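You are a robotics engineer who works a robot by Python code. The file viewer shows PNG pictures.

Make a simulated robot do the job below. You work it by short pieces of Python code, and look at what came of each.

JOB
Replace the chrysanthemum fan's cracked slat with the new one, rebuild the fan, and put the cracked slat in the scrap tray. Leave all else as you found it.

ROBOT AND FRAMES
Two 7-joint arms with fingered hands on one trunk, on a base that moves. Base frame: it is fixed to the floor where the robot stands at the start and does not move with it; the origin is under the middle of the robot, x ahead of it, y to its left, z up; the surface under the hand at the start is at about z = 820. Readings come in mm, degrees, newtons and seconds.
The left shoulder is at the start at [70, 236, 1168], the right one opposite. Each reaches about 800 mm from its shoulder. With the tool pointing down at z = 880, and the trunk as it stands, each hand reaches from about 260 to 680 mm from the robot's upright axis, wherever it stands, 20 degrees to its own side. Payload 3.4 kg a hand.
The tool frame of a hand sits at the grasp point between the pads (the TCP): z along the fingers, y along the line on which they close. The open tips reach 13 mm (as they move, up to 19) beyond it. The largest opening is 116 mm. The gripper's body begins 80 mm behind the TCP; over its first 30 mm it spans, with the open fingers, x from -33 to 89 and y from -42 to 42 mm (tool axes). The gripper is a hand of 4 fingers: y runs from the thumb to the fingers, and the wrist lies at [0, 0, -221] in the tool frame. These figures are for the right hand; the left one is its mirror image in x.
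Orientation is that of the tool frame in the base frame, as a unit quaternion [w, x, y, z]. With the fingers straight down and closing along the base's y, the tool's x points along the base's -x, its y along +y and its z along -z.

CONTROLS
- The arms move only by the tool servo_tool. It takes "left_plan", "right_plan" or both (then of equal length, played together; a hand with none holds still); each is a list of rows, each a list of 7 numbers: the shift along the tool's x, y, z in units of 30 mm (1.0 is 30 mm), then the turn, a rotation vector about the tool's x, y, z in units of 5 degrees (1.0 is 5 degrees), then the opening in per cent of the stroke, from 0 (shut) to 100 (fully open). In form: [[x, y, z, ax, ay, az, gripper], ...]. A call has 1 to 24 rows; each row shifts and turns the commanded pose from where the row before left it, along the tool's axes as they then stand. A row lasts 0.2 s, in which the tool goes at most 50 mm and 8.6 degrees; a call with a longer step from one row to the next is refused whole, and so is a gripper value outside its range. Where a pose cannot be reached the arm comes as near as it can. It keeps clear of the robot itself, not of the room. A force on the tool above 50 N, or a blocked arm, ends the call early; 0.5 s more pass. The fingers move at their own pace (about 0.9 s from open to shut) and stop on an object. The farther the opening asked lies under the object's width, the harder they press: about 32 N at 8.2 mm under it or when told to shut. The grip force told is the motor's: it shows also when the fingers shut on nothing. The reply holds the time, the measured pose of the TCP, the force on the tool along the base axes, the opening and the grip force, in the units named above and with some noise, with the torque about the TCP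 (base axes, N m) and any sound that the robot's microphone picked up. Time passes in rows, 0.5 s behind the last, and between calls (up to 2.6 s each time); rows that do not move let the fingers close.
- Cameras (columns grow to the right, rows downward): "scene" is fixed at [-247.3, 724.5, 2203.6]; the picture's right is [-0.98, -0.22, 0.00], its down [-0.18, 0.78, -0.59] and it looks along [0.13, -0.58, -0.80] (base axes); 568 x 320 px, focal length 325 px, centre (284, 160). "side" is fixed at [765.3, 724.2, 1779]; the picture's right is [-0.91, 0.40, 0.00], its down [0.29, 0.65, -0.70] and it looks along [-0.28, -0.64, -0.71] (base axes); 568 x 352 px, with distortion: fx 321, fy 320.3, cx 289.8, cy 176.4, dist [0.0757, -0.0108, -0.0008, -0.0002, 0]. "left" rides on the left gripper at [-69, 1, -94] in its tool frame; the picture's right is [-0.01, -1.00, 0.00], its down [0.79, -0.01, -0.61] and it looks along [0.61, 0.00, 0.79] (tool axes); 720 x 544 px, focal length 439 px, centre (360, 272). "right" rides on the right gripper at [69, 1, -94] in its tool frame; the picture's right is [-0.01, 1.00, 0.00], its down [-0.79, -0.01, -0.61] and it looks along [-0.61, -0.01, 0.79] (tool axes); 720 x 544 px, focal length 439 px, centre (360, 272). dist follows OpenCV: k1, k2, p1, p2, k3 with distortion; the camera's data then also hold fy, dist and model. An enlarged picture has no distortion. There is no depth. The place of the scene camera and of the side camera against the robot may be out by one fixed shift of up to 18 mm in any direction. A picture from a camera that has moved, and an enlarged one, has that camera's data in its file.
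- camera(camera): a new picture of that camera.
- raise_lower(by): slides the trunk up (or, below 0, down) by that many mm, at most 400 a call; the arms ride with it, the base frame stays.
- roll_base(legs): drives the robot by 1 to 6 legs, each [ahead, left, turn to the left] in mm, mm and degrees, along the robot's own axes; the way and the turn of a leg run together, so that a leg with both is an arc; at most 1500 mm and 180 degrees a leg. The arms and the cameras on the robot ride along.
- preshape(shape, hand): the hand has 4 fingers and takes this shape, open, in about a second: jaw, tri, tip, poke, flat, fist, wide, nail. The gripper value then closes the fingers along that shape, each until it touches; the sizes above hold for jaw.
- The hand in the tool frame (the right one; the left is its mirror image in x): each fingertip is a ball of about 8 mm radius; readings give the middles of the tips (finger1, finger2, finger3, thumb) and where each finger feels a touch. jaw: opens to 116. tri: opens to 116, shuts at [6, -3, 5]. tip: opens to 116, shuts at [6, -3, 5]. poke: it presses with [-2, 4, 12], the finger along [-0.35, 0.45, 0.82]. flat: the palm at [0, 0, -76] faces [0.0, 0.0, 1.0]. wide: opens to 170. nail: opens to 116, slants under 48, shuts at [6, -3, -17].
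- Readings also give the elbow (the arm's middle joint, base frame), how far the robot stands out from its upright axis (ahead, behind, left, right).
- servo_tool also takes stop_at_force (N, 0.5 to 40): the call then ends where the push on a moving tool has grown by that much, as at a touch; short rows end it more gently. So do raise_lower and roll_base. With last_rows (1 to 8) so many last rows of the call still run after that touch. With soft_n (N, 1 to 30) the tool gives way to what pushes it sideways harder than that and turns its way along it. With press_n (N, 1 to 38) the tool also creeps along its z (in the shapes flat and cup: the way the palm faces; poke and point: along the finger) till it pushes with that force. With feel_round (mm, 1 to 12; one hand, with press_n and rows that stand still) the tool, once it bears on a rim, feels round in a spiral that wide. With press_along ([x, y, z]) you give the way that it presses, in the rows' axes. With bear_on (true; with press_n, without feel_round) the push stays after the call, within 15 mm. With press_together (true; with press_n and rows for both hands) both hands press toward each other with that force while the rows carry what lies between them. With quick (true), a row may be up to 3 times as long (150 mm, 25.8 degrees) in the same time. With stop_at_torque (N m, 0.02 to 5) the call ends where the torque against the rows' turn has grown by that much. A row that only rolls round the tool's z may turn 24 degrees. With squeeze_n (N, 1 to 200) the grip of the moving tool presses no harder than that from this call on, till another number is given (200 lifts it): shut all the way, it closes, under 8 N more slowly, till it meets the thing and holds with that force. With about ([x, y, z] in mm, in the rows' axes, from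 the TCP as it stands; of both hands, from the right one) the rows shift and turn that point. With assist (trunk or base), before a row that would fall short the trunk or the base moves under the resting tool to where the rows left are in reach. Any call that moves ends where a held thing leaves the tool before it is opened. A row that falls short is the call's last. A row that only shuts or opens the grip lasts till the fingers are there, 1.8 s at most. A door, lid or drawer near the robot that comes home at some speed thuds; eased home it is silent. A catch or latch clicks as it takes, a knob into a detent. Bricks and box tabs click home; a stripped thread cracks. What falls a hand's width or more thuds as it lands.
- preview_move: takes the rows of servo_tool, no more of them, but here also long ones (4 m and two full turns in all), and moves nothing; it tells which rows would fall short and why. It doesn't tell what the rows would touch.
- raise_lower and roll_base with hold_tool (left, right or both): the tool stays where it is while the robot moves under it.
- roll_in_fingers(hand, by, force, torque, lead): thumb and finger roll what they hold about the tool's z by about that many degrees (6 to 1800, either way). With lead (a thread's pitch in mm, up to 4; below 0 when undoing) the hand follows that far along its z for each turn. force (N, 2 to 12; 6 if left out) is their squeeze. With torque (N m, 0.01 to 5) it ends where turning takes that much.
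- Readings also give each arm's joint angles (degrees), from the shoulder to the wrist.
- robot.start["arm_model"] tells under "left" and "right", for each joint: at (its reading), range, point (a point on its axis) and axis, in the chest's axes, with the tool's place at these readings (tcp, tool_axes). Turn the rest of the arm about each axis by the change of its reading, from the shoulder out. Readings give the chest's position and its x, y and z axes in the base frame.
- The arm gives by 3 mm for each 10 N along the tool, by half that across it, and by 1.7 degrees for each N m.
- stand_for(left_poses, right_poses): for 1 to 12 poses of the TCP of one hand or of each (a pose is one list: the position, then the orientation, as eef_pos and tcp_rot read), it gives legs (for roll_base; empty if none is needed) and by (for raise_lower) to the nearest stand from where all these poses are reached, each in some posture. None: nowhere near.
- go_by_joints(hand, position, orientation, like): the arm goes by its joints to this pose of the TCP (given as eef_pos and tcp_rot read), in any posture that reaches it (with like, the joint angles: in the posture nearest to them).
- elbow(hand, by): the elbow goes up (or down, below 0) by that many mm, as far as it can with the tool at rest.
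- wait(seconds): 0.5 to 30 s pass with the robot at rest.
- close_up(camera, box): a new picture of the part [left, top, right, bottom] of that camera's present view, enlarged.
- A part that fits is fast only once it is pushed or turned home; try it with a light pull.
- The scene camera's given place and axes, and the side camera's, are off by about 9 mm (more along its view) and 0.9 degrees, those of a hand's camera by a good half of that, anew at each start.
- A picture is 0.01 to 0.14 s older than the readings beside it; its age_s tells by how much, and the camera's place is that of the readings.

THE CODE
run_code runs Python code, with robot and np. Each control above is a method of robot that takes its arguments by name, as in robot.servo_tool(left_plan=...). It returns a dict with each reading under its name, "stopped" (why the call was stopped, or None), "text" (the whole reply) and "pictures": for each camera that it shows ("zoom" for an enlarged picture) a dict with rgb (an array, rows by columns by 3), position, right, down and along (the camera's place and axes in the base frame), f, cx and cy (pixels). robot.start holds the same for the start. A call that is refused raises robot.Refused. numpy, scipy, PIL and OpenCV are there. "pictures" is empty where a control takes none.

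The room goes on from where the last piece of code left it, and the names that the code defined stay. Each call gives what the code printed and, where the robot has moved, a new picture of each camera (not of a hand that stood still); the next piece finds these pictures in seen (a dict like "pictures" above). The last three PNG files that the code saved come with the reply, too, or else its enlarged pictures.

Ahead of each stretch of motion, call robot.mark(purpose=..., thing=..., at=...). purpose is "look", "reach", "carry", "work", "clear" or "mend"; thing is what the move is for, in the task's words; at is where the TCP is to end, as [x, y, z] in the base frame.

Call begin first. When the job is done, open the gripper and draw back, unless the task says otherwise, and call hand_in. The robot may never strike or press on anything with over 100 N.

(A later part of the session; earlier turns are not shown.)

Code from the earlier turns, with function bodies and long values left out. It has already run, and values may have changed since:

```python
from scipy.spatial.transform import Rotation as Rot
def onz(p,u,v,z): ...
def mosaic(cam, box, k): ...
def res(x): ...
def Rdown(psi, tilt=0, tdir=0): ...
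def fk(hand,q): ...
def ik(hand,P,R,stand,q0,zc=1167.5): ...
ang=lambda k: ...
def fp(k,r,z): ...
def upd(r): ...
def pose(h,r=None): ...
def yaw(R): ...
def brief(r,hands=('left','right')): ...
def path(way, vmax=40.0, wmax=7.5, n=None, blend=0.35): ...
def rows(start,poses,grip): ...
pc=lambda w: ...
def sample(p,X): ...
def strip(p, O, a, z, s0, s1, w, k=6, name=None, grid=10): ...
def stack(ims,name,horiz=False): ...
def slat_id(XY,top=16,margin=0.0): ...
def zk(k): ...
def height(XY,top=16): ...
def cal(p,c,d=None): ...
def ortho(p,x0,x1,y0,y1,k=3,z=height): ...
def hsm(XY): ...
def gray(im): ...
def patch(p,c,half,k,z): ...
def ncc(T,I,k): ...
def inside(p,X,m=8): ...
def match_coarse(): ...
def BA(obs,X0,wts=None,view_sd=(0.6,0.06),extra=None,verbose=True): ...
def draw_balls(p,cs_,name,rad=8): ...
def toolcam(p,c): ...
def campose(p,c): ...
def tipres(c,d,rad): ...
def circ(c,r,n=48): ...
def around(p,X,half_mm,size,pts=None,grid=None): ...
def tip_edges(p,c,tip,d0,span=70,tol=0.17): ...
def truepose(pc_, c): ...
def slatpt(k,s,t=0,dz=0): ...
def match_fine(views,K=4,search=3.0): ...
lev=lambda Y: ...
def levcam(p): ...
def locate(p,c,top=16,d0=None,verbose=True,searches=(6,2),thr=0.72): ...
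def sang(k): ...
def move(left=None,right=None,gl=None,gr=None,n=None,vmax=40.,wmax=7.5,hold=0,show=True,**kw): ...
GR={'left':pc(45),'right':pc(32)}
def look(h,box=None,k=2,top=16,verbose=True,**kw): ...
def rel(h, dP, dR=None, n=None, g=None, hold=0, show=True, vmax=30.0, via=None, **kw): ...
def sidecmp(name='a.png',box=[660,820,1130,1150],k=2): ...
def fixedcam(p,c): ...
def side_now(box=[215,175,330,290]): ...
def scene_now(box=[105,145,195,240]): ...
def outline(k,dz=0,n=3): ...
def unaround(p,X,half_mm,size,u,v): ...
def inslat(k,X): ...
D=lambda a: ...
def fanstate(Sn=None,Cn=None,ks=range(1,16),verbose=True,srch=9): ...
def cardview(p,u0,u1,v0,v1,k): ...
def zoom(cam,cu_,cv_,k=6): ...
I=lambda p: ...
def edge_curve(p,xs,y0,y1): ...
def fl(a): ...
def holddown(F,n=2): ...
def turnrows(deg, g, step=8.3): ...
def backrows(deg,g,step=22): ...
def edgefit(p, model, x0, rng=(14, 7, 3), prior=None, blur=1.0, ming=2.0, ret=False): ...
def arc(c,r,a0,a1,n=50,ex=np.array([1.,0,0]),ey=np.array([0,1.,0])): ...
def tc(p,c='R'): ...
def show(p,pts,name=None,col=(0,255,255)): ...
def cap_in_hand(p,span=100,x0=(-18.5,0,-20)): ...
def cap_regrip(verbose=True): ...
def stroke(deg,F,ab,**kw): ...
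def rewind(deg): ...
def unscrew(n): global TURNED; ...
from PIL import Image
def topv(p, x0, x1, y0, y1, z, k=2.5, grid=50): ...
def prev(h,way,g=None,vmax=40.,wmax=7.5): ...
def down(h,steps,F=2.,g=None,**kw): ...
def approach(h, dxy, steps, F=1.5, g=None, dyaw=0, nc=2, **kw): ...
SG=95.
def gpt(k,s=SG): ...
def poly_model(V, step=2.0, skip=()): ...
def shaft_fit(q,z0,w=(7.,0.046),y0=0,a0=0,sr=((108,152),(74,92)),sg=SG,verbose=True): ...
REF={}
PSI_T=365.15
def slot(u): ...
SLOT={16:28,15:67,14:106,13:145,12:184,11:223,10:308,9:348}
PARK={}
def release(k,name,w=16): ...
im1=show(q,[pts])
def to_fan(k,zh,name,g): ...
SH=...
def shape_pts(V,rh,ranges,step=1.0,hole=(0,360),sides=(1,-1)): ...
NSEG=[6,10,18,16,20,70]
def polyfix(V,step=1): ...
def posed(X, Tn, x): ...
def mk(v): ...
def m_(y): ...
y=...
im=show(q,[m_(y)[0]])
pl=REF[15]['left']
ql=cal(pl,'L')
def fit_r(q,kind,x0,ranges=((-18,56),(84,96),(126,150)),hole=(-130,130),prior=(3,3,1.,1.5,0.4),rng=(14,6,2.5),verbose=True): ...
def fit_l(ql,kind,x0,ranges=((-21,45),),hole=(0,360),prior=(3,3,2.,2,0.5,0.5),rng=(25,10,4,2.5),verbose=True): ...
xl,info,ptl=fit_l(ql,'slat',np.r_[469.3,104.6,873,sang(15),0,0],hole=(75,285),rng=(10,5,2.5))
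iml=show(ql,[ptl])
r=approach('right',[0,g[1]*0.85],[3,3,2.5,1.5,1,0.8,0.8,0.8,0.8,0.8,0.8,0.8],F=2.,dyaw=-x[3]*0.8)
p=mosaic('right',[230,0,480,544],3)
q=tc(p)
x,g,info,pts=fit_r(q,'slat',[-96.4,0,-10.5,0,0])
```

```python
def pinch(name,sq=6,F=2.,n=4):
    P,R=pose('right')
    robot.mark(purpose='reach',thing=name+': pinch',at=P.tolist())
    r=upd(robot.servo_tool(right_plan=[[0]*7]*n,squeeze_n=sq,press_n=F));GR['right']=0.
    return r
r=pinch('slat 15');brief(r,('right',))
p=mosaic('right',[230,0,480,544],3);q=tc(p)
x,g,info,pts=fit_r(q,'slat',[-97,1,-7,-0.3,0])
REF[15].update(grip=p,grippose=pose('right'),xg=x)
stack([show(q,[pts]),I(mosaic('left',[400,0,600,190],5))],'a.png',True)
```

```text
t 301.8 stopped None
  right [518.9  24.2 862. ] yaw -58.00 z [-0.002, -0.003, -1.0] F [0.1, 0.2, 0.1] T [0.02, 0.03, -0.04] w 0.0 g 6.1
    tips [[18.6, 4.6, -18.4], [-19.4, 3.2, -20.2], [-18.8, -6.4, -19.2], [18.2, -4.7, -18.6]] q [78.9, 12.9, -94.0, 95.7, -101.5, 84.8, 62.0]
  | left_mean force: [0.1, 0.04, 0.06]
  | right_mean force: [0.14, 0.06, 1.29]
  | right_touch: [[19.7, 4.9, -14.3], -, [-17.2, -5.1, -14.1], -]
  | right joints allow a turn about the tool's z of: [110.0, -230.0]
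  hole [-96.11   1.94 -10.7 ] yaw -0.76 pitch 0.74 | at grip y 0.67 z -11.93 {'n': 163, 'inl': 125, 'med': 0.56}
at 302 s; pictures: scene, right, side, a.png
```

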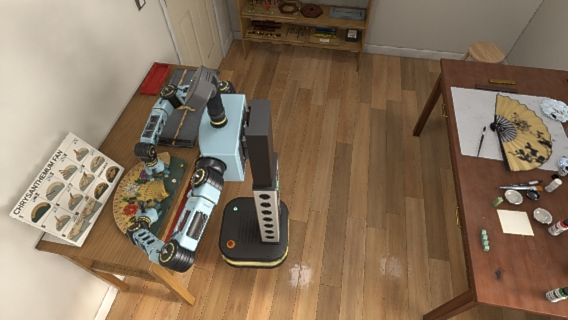

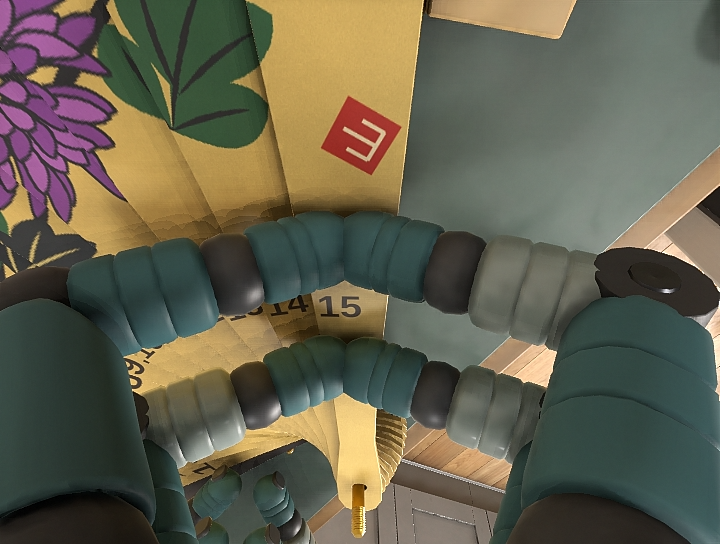

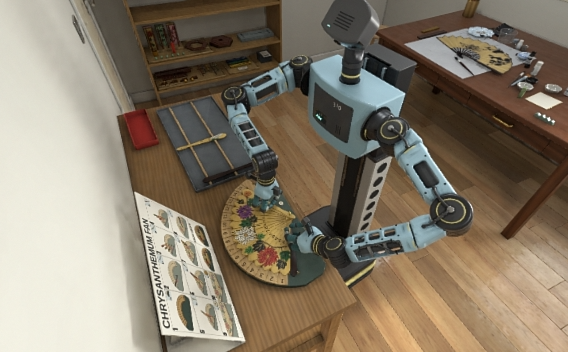

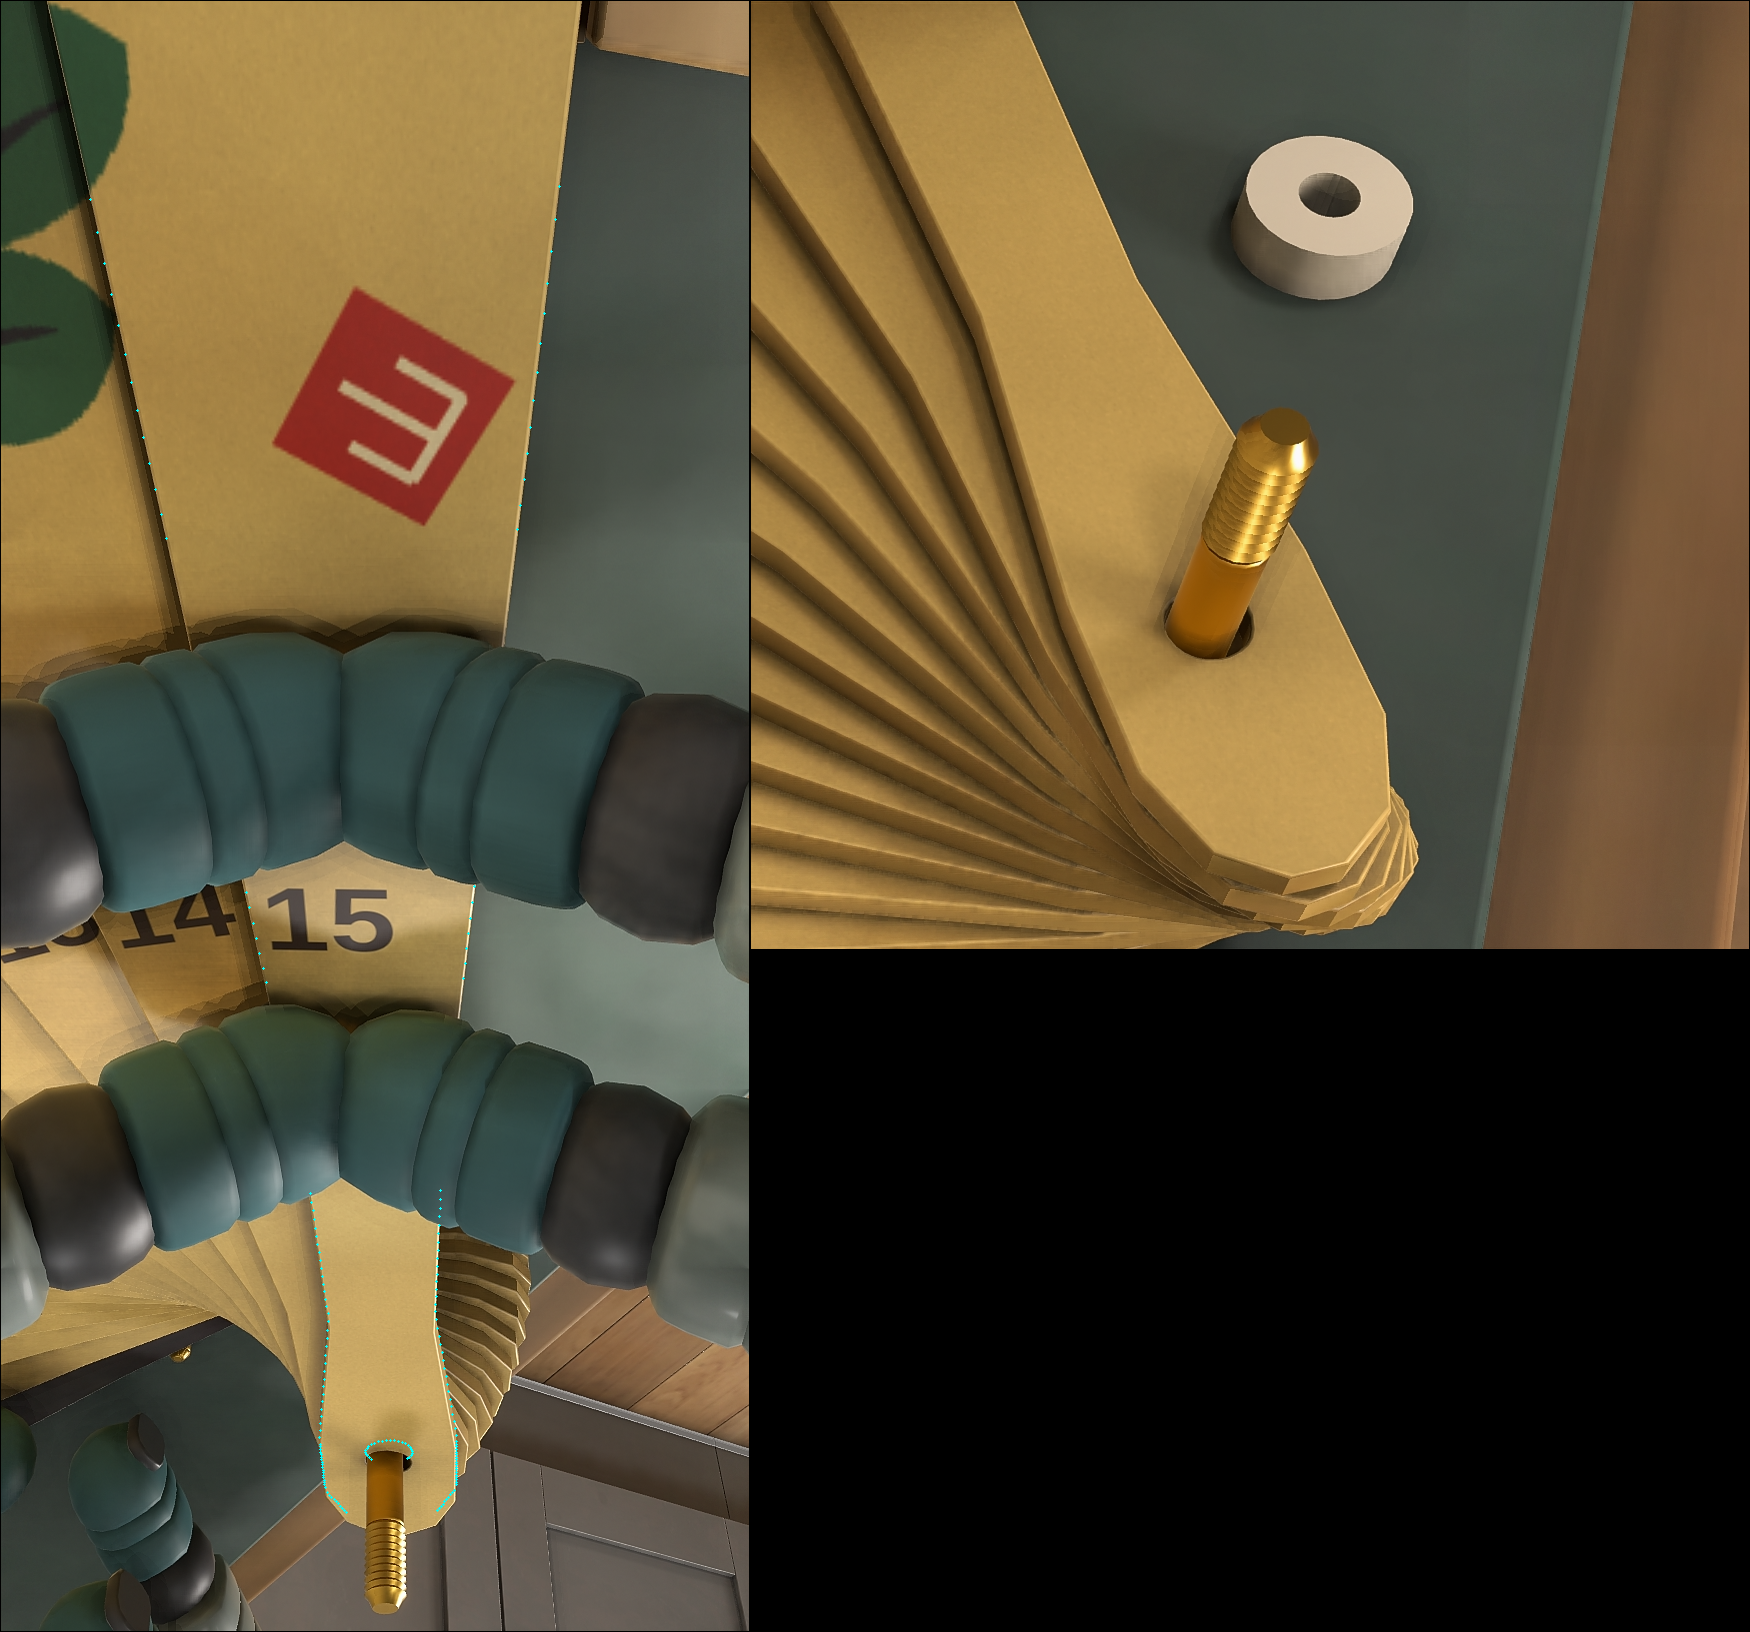

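```python
P,R=pose('right');up=R.T@np.array([0,0,1.])
robot.mark(purpose='carry',thing='slat 15: lift it off the post',at=(P+[0,0,32]).tolist())
r=upd(robot.servo_tool(right_plan=[fl(np.r_[up*d/30,0,0,0,0]) for d in (2,3,2)]));brief(r,('right',))
p=mosaic('right',[230,0,480,544],3);q=tc(p)
x,g,info,pts=fit_r(q,'slat',[-97.5,1.8,-11.7,-0.7,0],ranges=((-18,48),(86,93),(126,150)))
stack([show(q,[pts]),I(mosaic('left',[400,0,600,190],5))],'a.png',True)
```

```text
t 303.4 stopped None
  right [519.4  24.1 869.1] yaw -58.00 z [-0.0, -0.004, -1.0] F [0.6, 1.2, -0.7] T [0.0, -0.02, -0.04] w 0.0 g 5.8
    tips [[18.6, 4.6, -18.4], [-19.0, 3.8, -18.9], [-18.6, -6.3, -18.9], [18.8, -4.2, -18.8]] q [79.5, 13.0, -93.5, 96.2, -101.0, 85.5, 62.3]
  | right_touch: [[16.7, 5.0, -13.3], -, -, -]
  | right joints allow a turn about the tool's z of: [110.0, -230.0]
  hole [-99.08   1.57  -8.69] yaw -0.52 pitch 1.08 | at grip y 0.67 z -10.55 {'n': 169, 'inl': 126, 'med': 0.4}
at 303 s; pictures: scene, right, side, a.png
```

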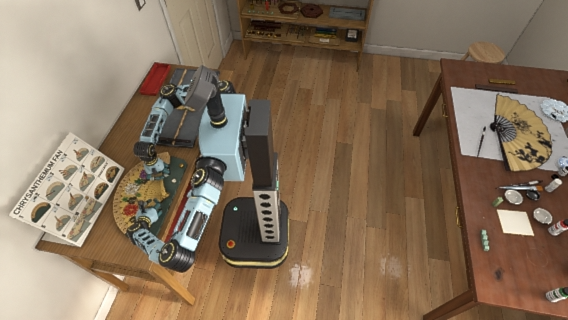

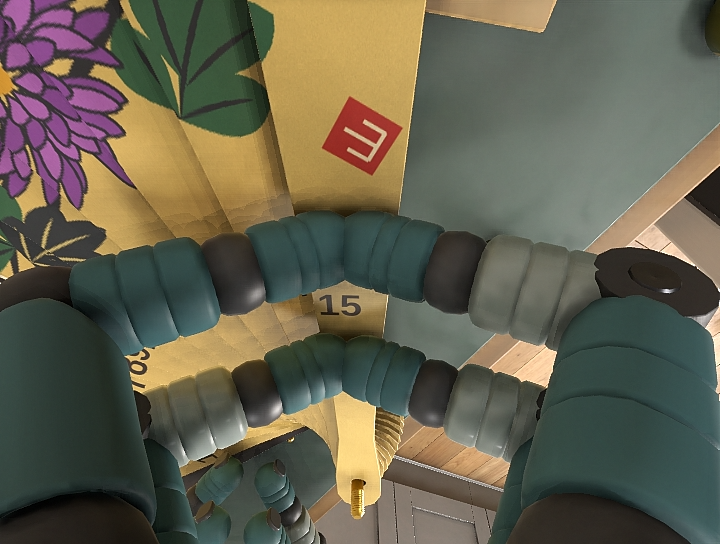

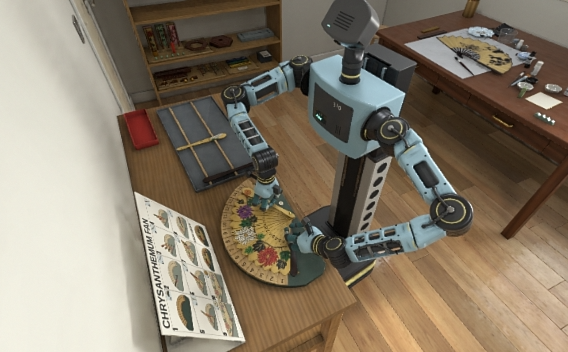

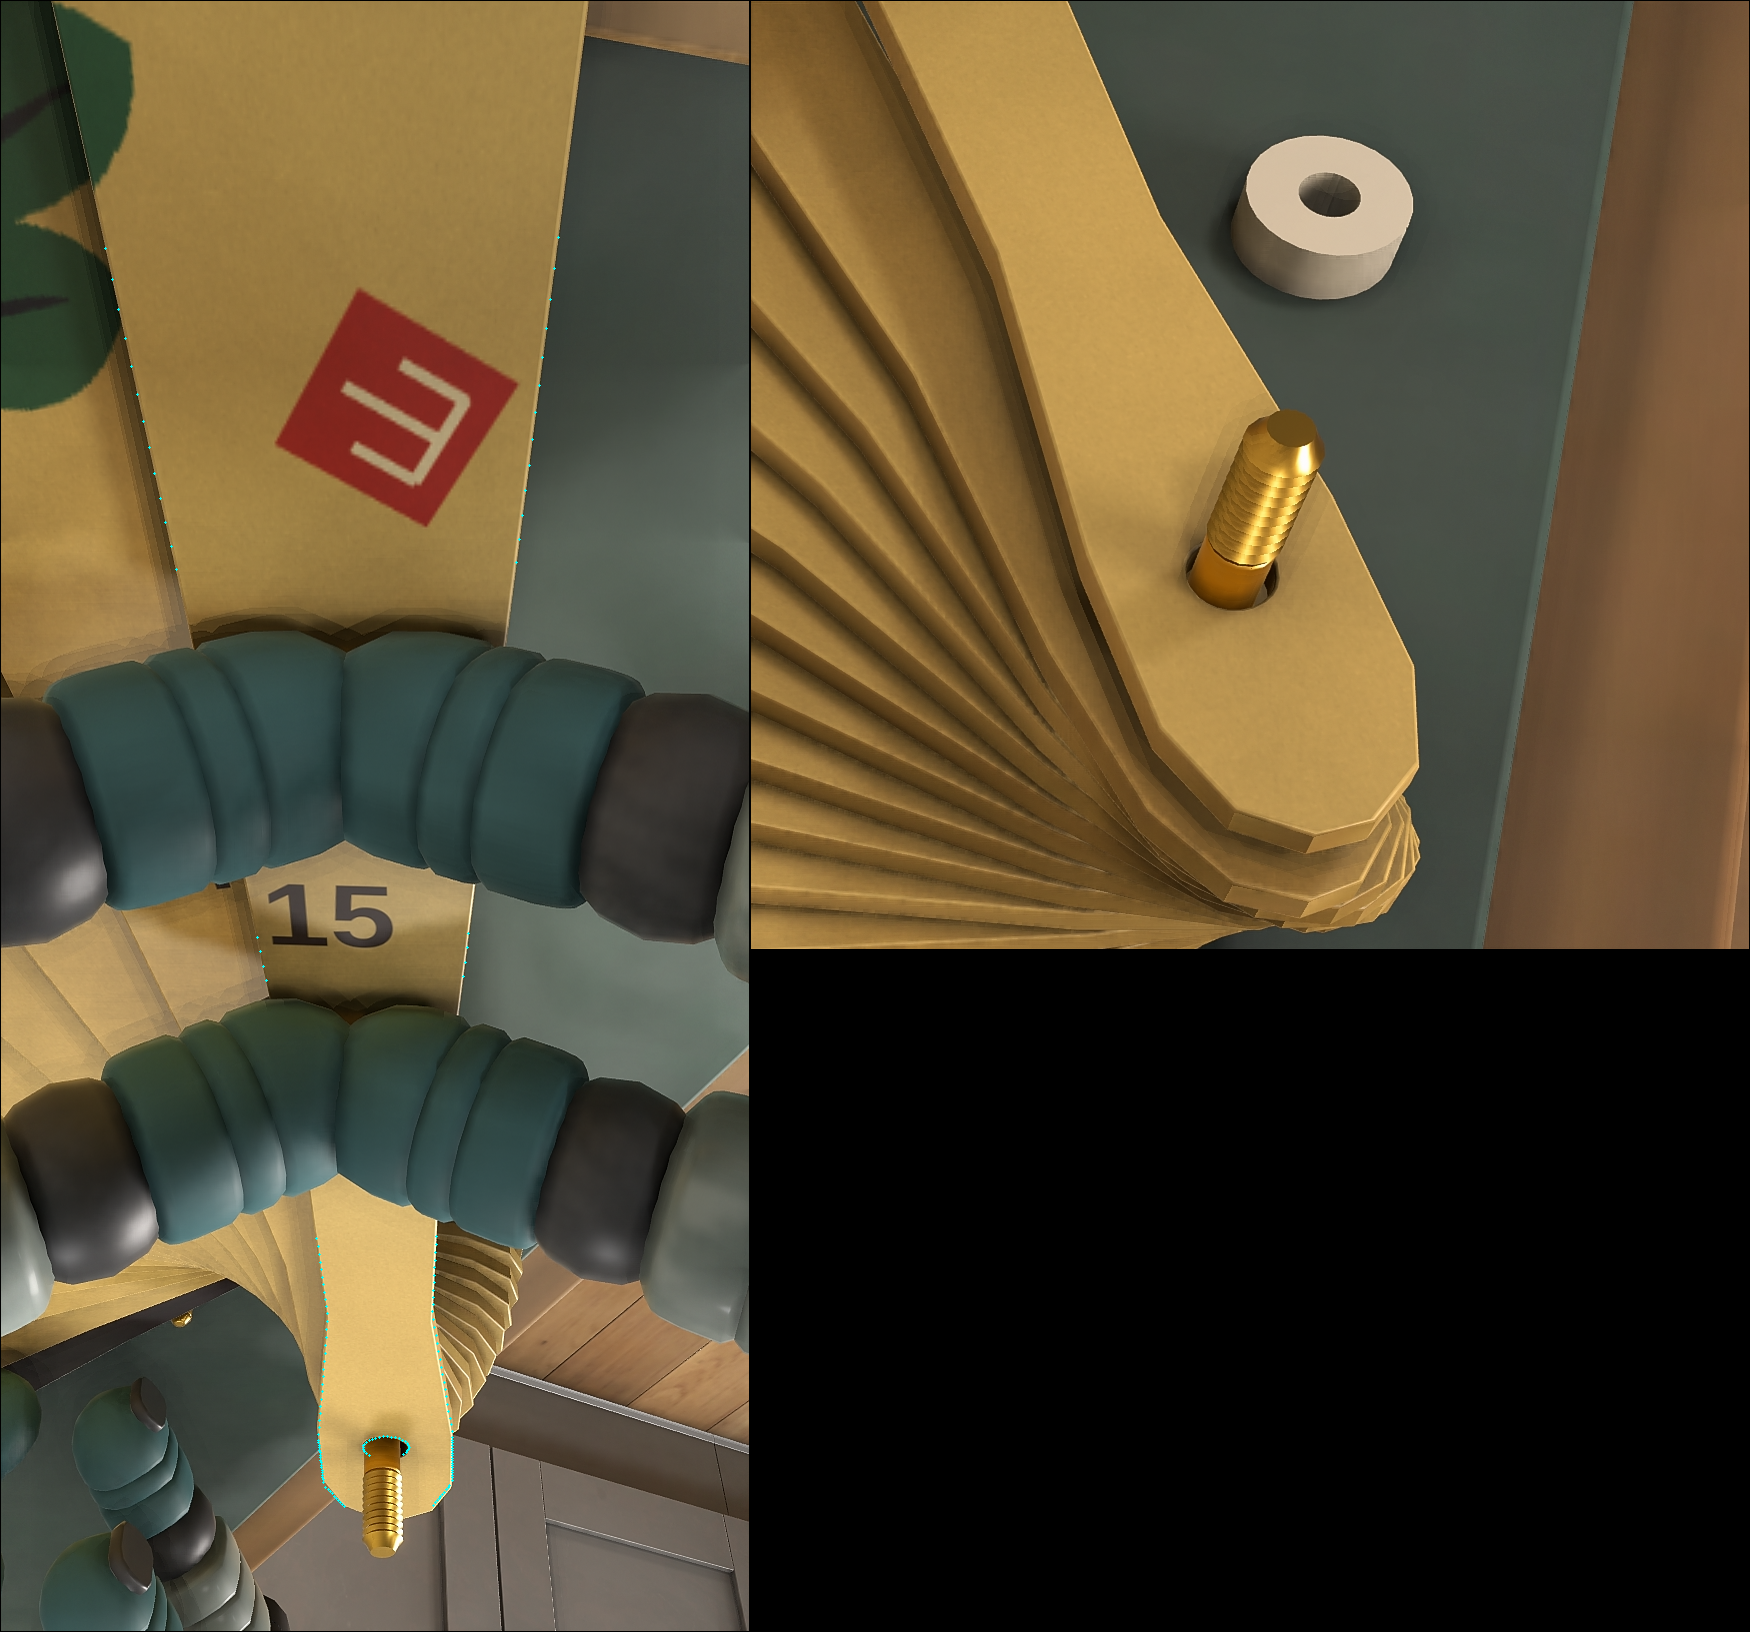

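```python
def lift(steps,dxy=(0,0),**kw):
    P,R=pose('right');up=R.T@np.array([0,0,1.])
    return upd(robot.servo_tool(right_plan=[fl(np.r_[(up*d+(np.r_[dxy,0]*f_))/30,0,0,0,0]) for d,f_ in zip(steps,[0.65,0.35]+[0]*22)],**kw))
r=lift([1.5,3,4,5,5,4,2],(0.7,-1.3));brief(r,('right',))
p=mosaic('right',[230,0,480,544],3);q=tc(p)
RH=((-18,46),(86,93),(126,150))
x,g,info,pts=fit_r(q,'slat',[-97.5,1.8,-11.,-0.7,0],ranges=RH,hole=(0,360),prior=(3,3,2,1.5,1.))
pl2=mosaic('left',[400,0,600,190],5)
REF[15].update(held=p,heldpose=pose('right'),xheld=x,heldleft=pl2)
stack([show(q,[pts]),I(pl2)],'a.png',True)
```

```text
t 305.2 stopped None
  right [519.1  23.8 894.6] yaw -58.00 z [-0.002, -0.003, -1.0] F [0.1, -0.2, 0.0] T [-0.01, -0.02, 0.01] w 0.0 g 5.7
    tips [[18.8, 4.1, -19.5], [-19.0, 3.8, -18.9], [-18.6, -6.3, -18.9], [19.0, -4.4, -18.8]] q [81.7, 13.4, -91.3, 97.3, -98.6, 87.9, 62.4]
  | right_touch: [[18.2, 5.8, -13.3], -, -, -]
  | right joints allow a turn about the tool's z of: [110.0, -230.0]
  hole [-98.47   2.85  -9.34] yaw -1.32 pitch 0.74 | at grip y 0.58 z -10.60 {'n': 178, 'inl': 128, 'med': 0.62}
at 305 s; pictures: scene, right, side, a.png
```

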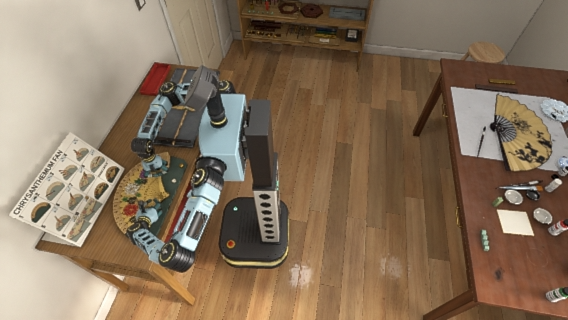

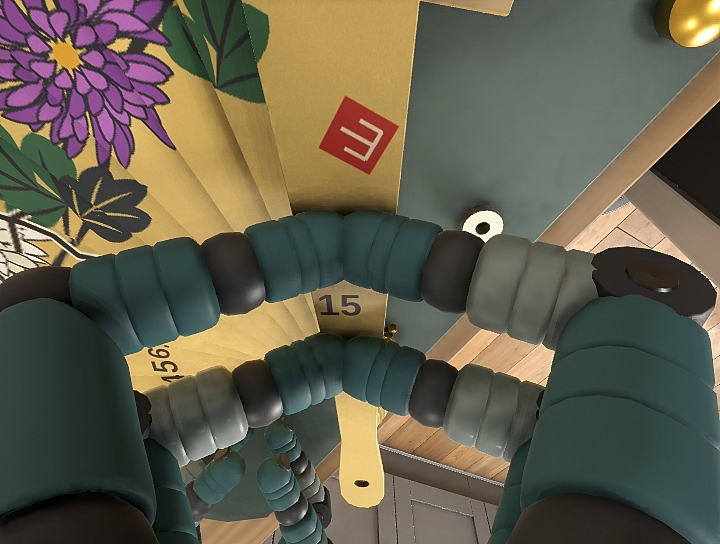

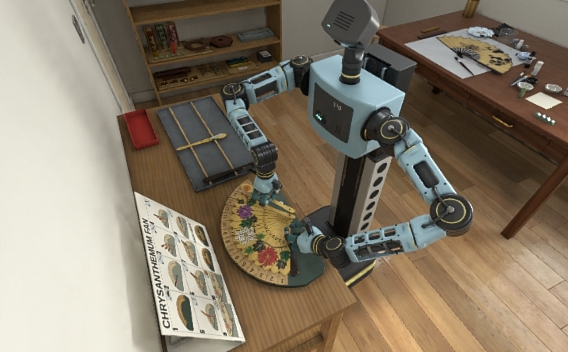

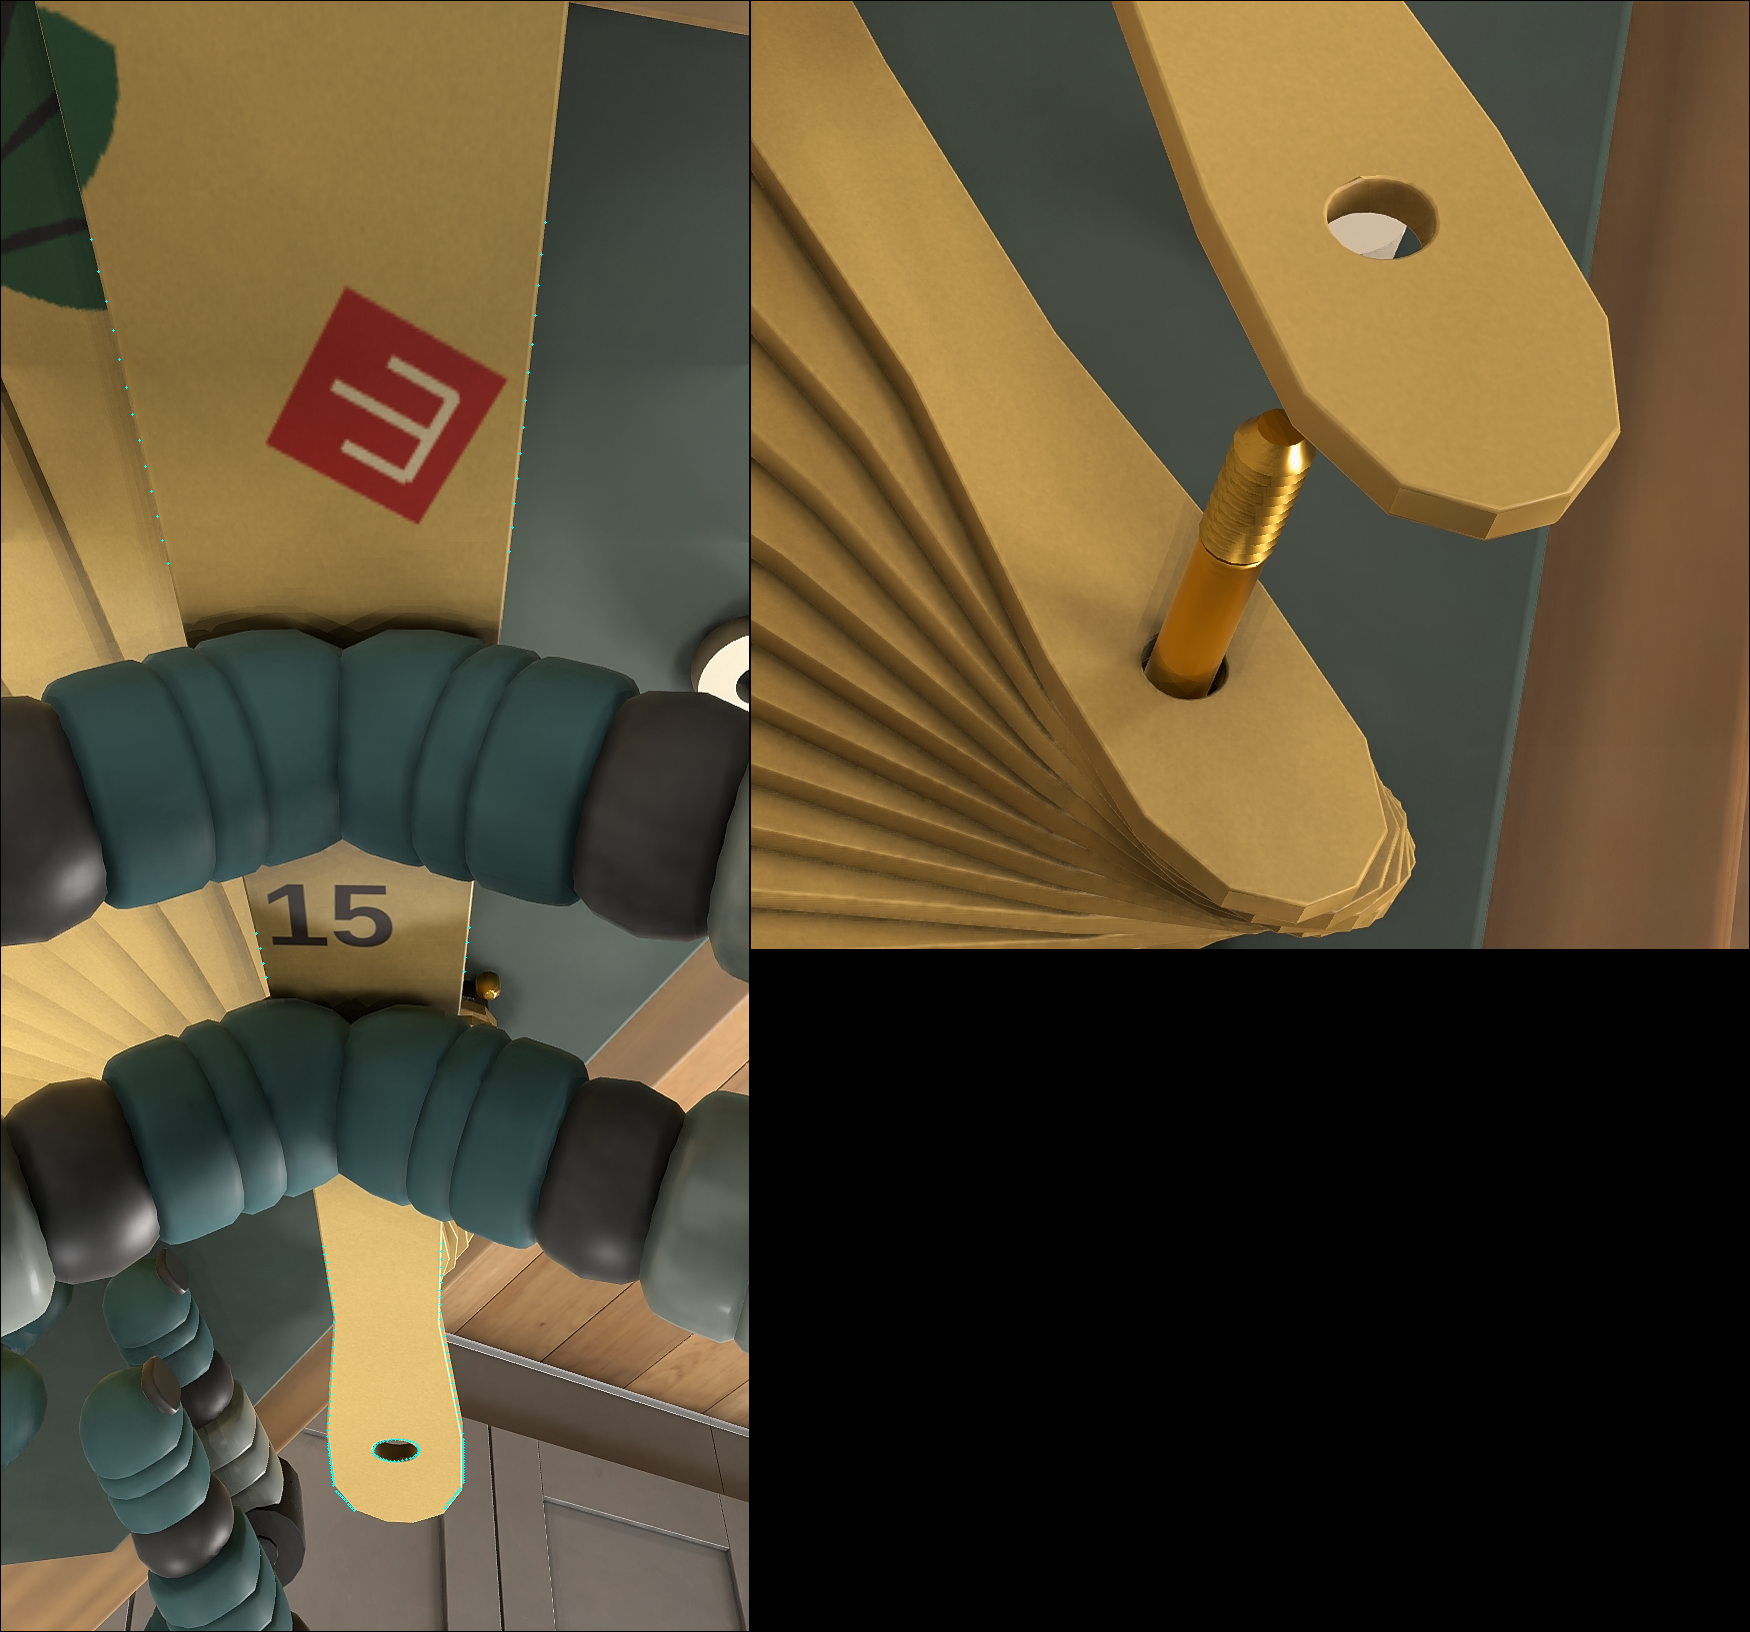

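```python
def to_tray(k,x,g,name,zh=834.):
    P,R=pose('right');a0=yaw(R)%360;a0=a0+360 if a0<100 else a0;a1=PSI_T+x[3]
    S=slot(SLOT[k])+0.8*D(PSI_T)[:2]+g[1]*D(PSI_T+90)[:2];Rt=Rdown(a1);d=S-P[:2];d/=np.linalg.norm(d)
    way=[(P+np.r_[20*d,7],Rdown(a0+0.06*(a1-a0))),(np.r_[S-30*d,896 if SLOT[k]<100 else 885],Rdown(a0+0.93*(a1-a0))),(np.r_[S,866],Rt),(np.r_[S,zh],Rt)]
    robot.mark(purpose='carry',thing=name+': to the rails of the tray',at=[S[0],S[1],825.])
    r=move(right=way,vmax=34,wmax=7,show=False);assert r['stopped'] is None,r['stopped']
    return r
r=to_tray(15,x,g,'slat 15')
p0=mosaic('right',[150,0,570,544],2)
x1,g1,info,pts=fit_r(tc(p0),'slat',x,ranges=RH,hole=(0,360),prior=(3,3,2,1.5,1.))
assert abs(g1[2]-g[2])<2.5 and info['inl']>100
r=approach('right',[0,0],[3,2.5,1.5,1,0.8,0.8,0.8,0.8,0.8,0.8,0.8,0.8,0.8],F=2.);brief(r,('right',))
p1=mosaic('right',[150,0,570,544],2)
x1,g1,info,pts1=fit_r(tc(p1),'slat',x1,ranges=RH,hole=(0,360),prior=(3,3,2,1.5,1.))
stack([show(tc(p0),[pts]),show(tc(p1),[pts1])],'a.png',True)
```

```text
hole [-98.57   3.74  -9.52] yaw -1.85 pitch 0.65 | at grip y 0.55 z -10.63 {'n': 178, 'inl': 154, 'med': 0.37}
t 311.3 stopped stopped in row 10 (right hand): the force on the tool changed by as much as was asked; the commanded pose now lies on the row's line, as far along as the tool got
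  right [ 590.3 -263.   824.1] yaw 3.44 z [0.0, -0.002, -1.0] F [1.3, -0.4, 3.1] T [0.01, 0.07, -0.01] w 0.0 g 6.4
    tips [[18.8, 4.1, -19.5], [-19.0, 3.8, -18.9], [-18.6, -6.3, -18.9], [19.0, -4.4, -18.8]] q [78.4, 64.3, -99.2, 111.9, -102.6, 73.8, -33.5]
  | right_touch: [[17.5, 4.7, -13.8], -, -, -]
  | right joints allow a turn about the tool's z of: [200.0, -140.0]
  | stopped in row 10 (right hand): the force on the tool changed by as much as was asked; the commanded pose now lies on the row's line, as far along as the tool got
  hole [-99.02   3.9   -9.6 ] yaw -1.93 pitch 0.56 | at grip y 0.57 z -10.56 {'n': 178, 'inl': 165, 'med': 0.31}
at 311 s; pictures: scene, right, side, a.png
```

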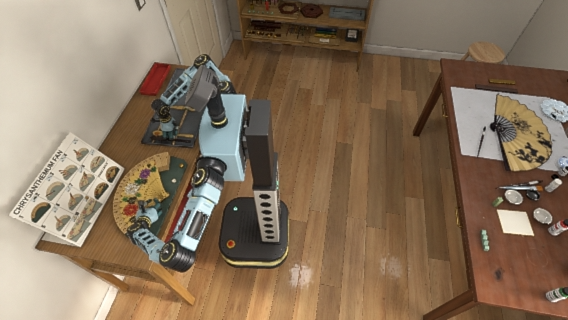

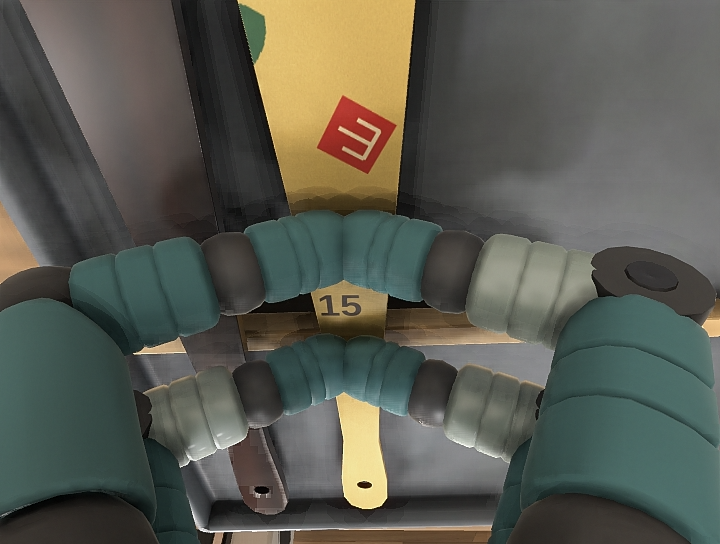

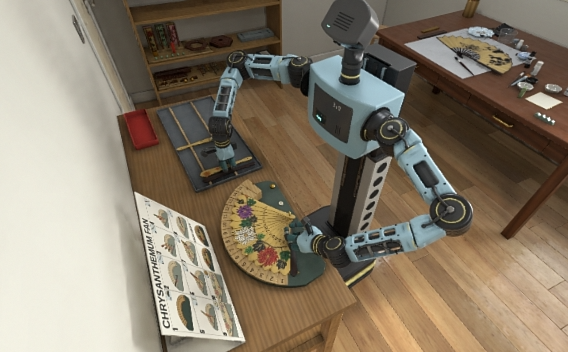

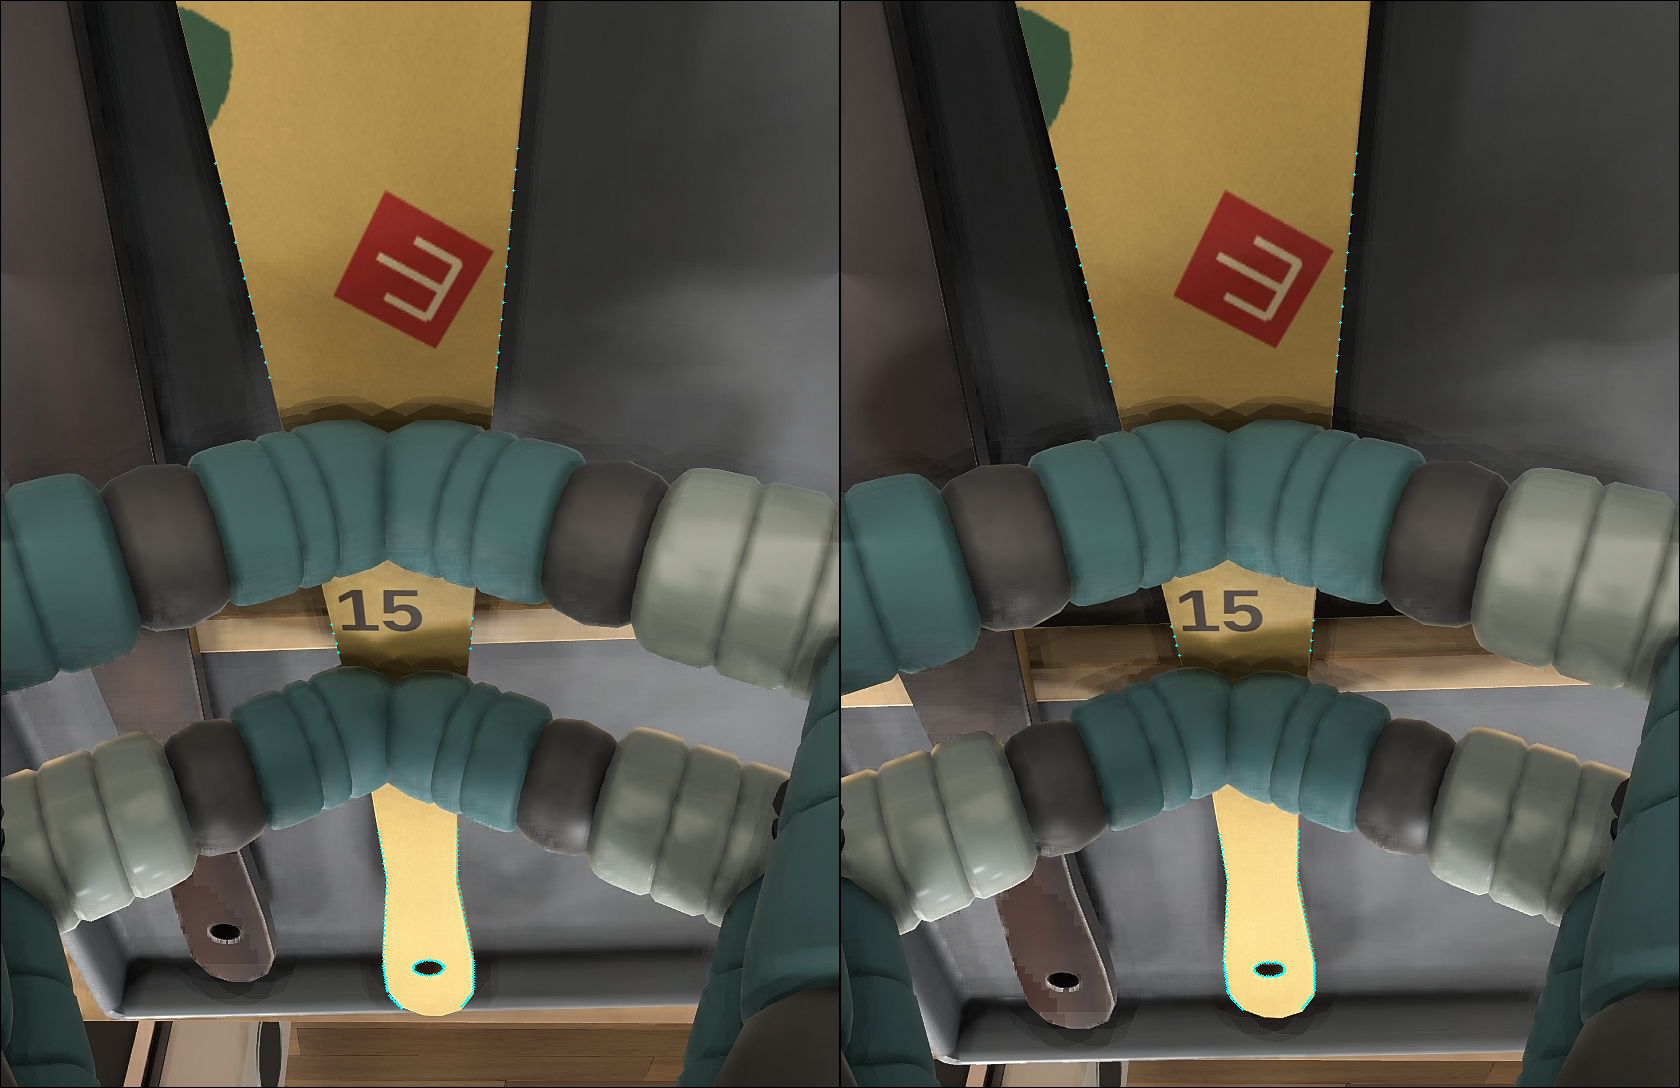

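```python
r,p=release(15,'slat 15',17);q=tc(p);brief(r,('right',))
RO=((-18,56),(84,96),(126,150))
x,g,info,pts=fit_r(q,'slat',[-99,3.9,-9.5,-1.9,0],ranges=RO,hole=(0,360),prior=(3,3,2,1.5,1.))
PARK[15]=dict(pose=pose('right'),p=p,x=x);show(q,[pts],'a.png')
I(zoom('side',195,150,4)).save('b.png')
```

```text
t 312.7 stopped None
  right [ 590.1 -264.1  825. ] yaw 3.32 z [-0.002, -0.004, -1.0] F [-0.7, 0.8, 6.1] T [-0.01, 0.09, 0.0] w 19.5 g 0.1
    tips [[19.2, 20.4, -16.7], [-19.3, 17.1, -19.7], [-19.3, -17.4, -18.6], [19.6, -17.2, -17.8]] q [78.5, 64.4, -99.1, 111.9, -102.4, 74.1, -33.6]
  | left_mean force: [0.14, 0.02, 0.24]
  | right_mean force: [-0.13, 0.92, 3.44]
  | right_touch: [[17.2, 22.1, -10.9], [-18.7, 14.8, -10.5], -, -]
  | right joints allow a turn about the tool's z of: [200.0, -140.0]
  hole [-98.57   3.72  -8.02] yaw -1.94 pitch -0.11 | at grip y 0.38 z -7.84 {'n': 47, 'inl': 22, 'med': 1.26}
at 313 s; pictures: scene, right, side, a.png, b.png
```

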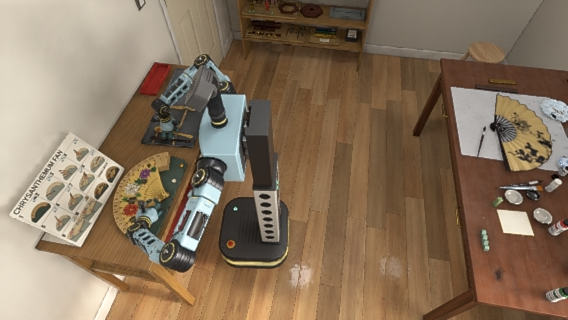

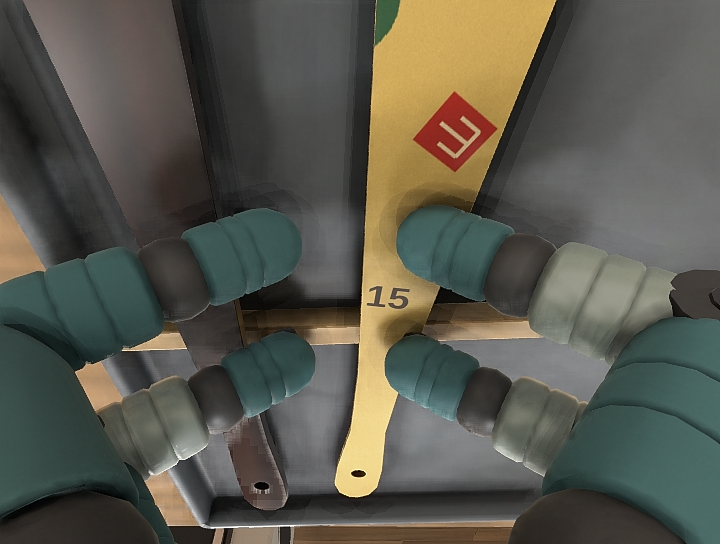

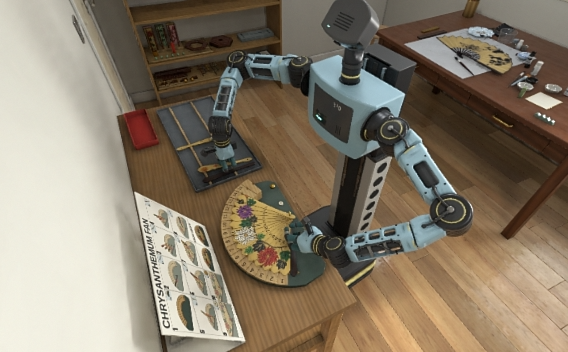

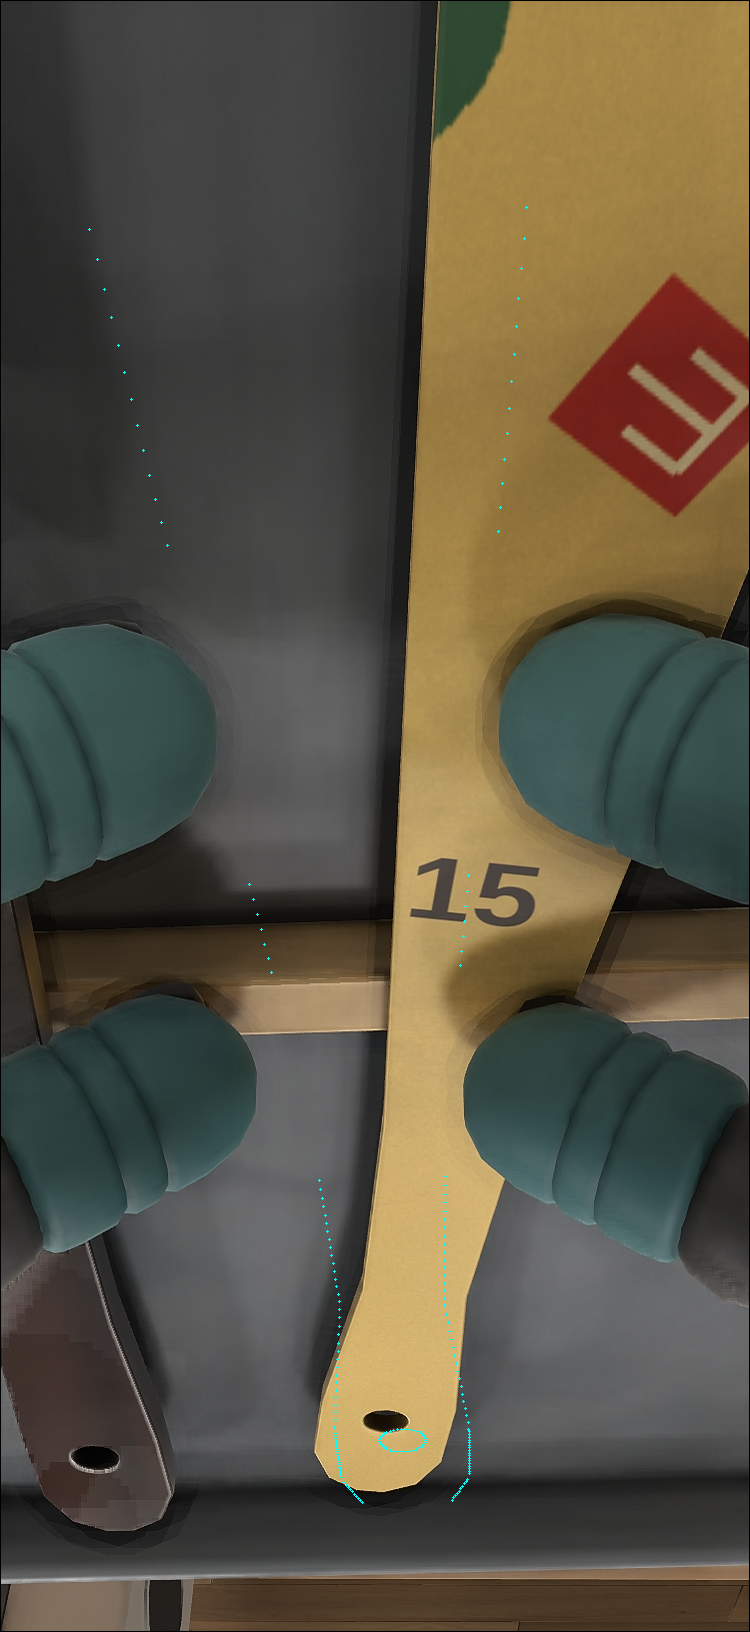

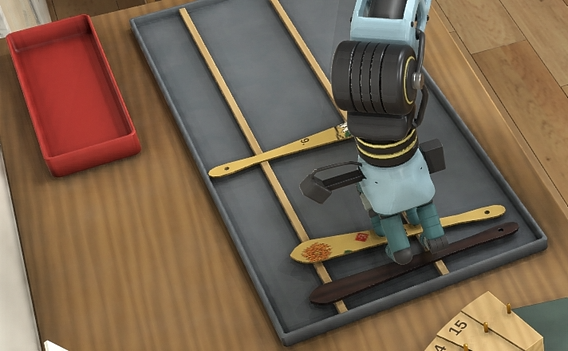

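```python
P,R=pose('right')
robot.mark(purpose='mend',thing='slat 15: it clings to one finger; grip it again',at=P.tolist())
r=upd(robot.servo_tool(right_plan=[[0]*7]*3,squeeze_n=6,press_n=2));GR['right']=0.;brief(r,('right',))
p=mosaic('right',[230,0,480,544],3);q=tc(p)
x,g,info,pts=fit_r(q,'slat',[-97,2,-9.6,-1,0.3],ranges=RH,hole=(0,360),prior=(3,3,2,2.5,1.),rng=(40,20,8,3))
show(q,[pts],'a.png')
```

```text
t 314.7 stopped None
  right [ 590.2 -264.5  825.3] yaw 3.32 z [0.0, -0.004, -1.0] F [-0.6, -0.2, 0.8] T [-0.01, 0.06, -0.01] w 0.0 g 5.8
    tips [[19.4, 5.2, -17.9], [-18.6, 6.2, -19.8], [-18.9, -5.0, -18.3], [19.7, -8.2, -18.4]] q [78.6, 64.5, -99.1, 112.1, -102.4, 74.1, -33.5]
  | left_mean force: [0.17, -0.2, -0.06]
  | right_mean force: [0.06, -0.26, 1.97]
  | right_touch: [[19.3, 4.3, -13.9], -, -, -]
  | right joints allow a turn about the tool's z of: [200.0, -140.0]
  hole [-100.6     7.22   -5.59] yaw -1.92 pitch -2.55 | at grip y 3.85 z -1.12 {'n': 143, 'inl': 68, 'med': 1.38}
at 315 s; pictures: scene, right, side, a.png
```

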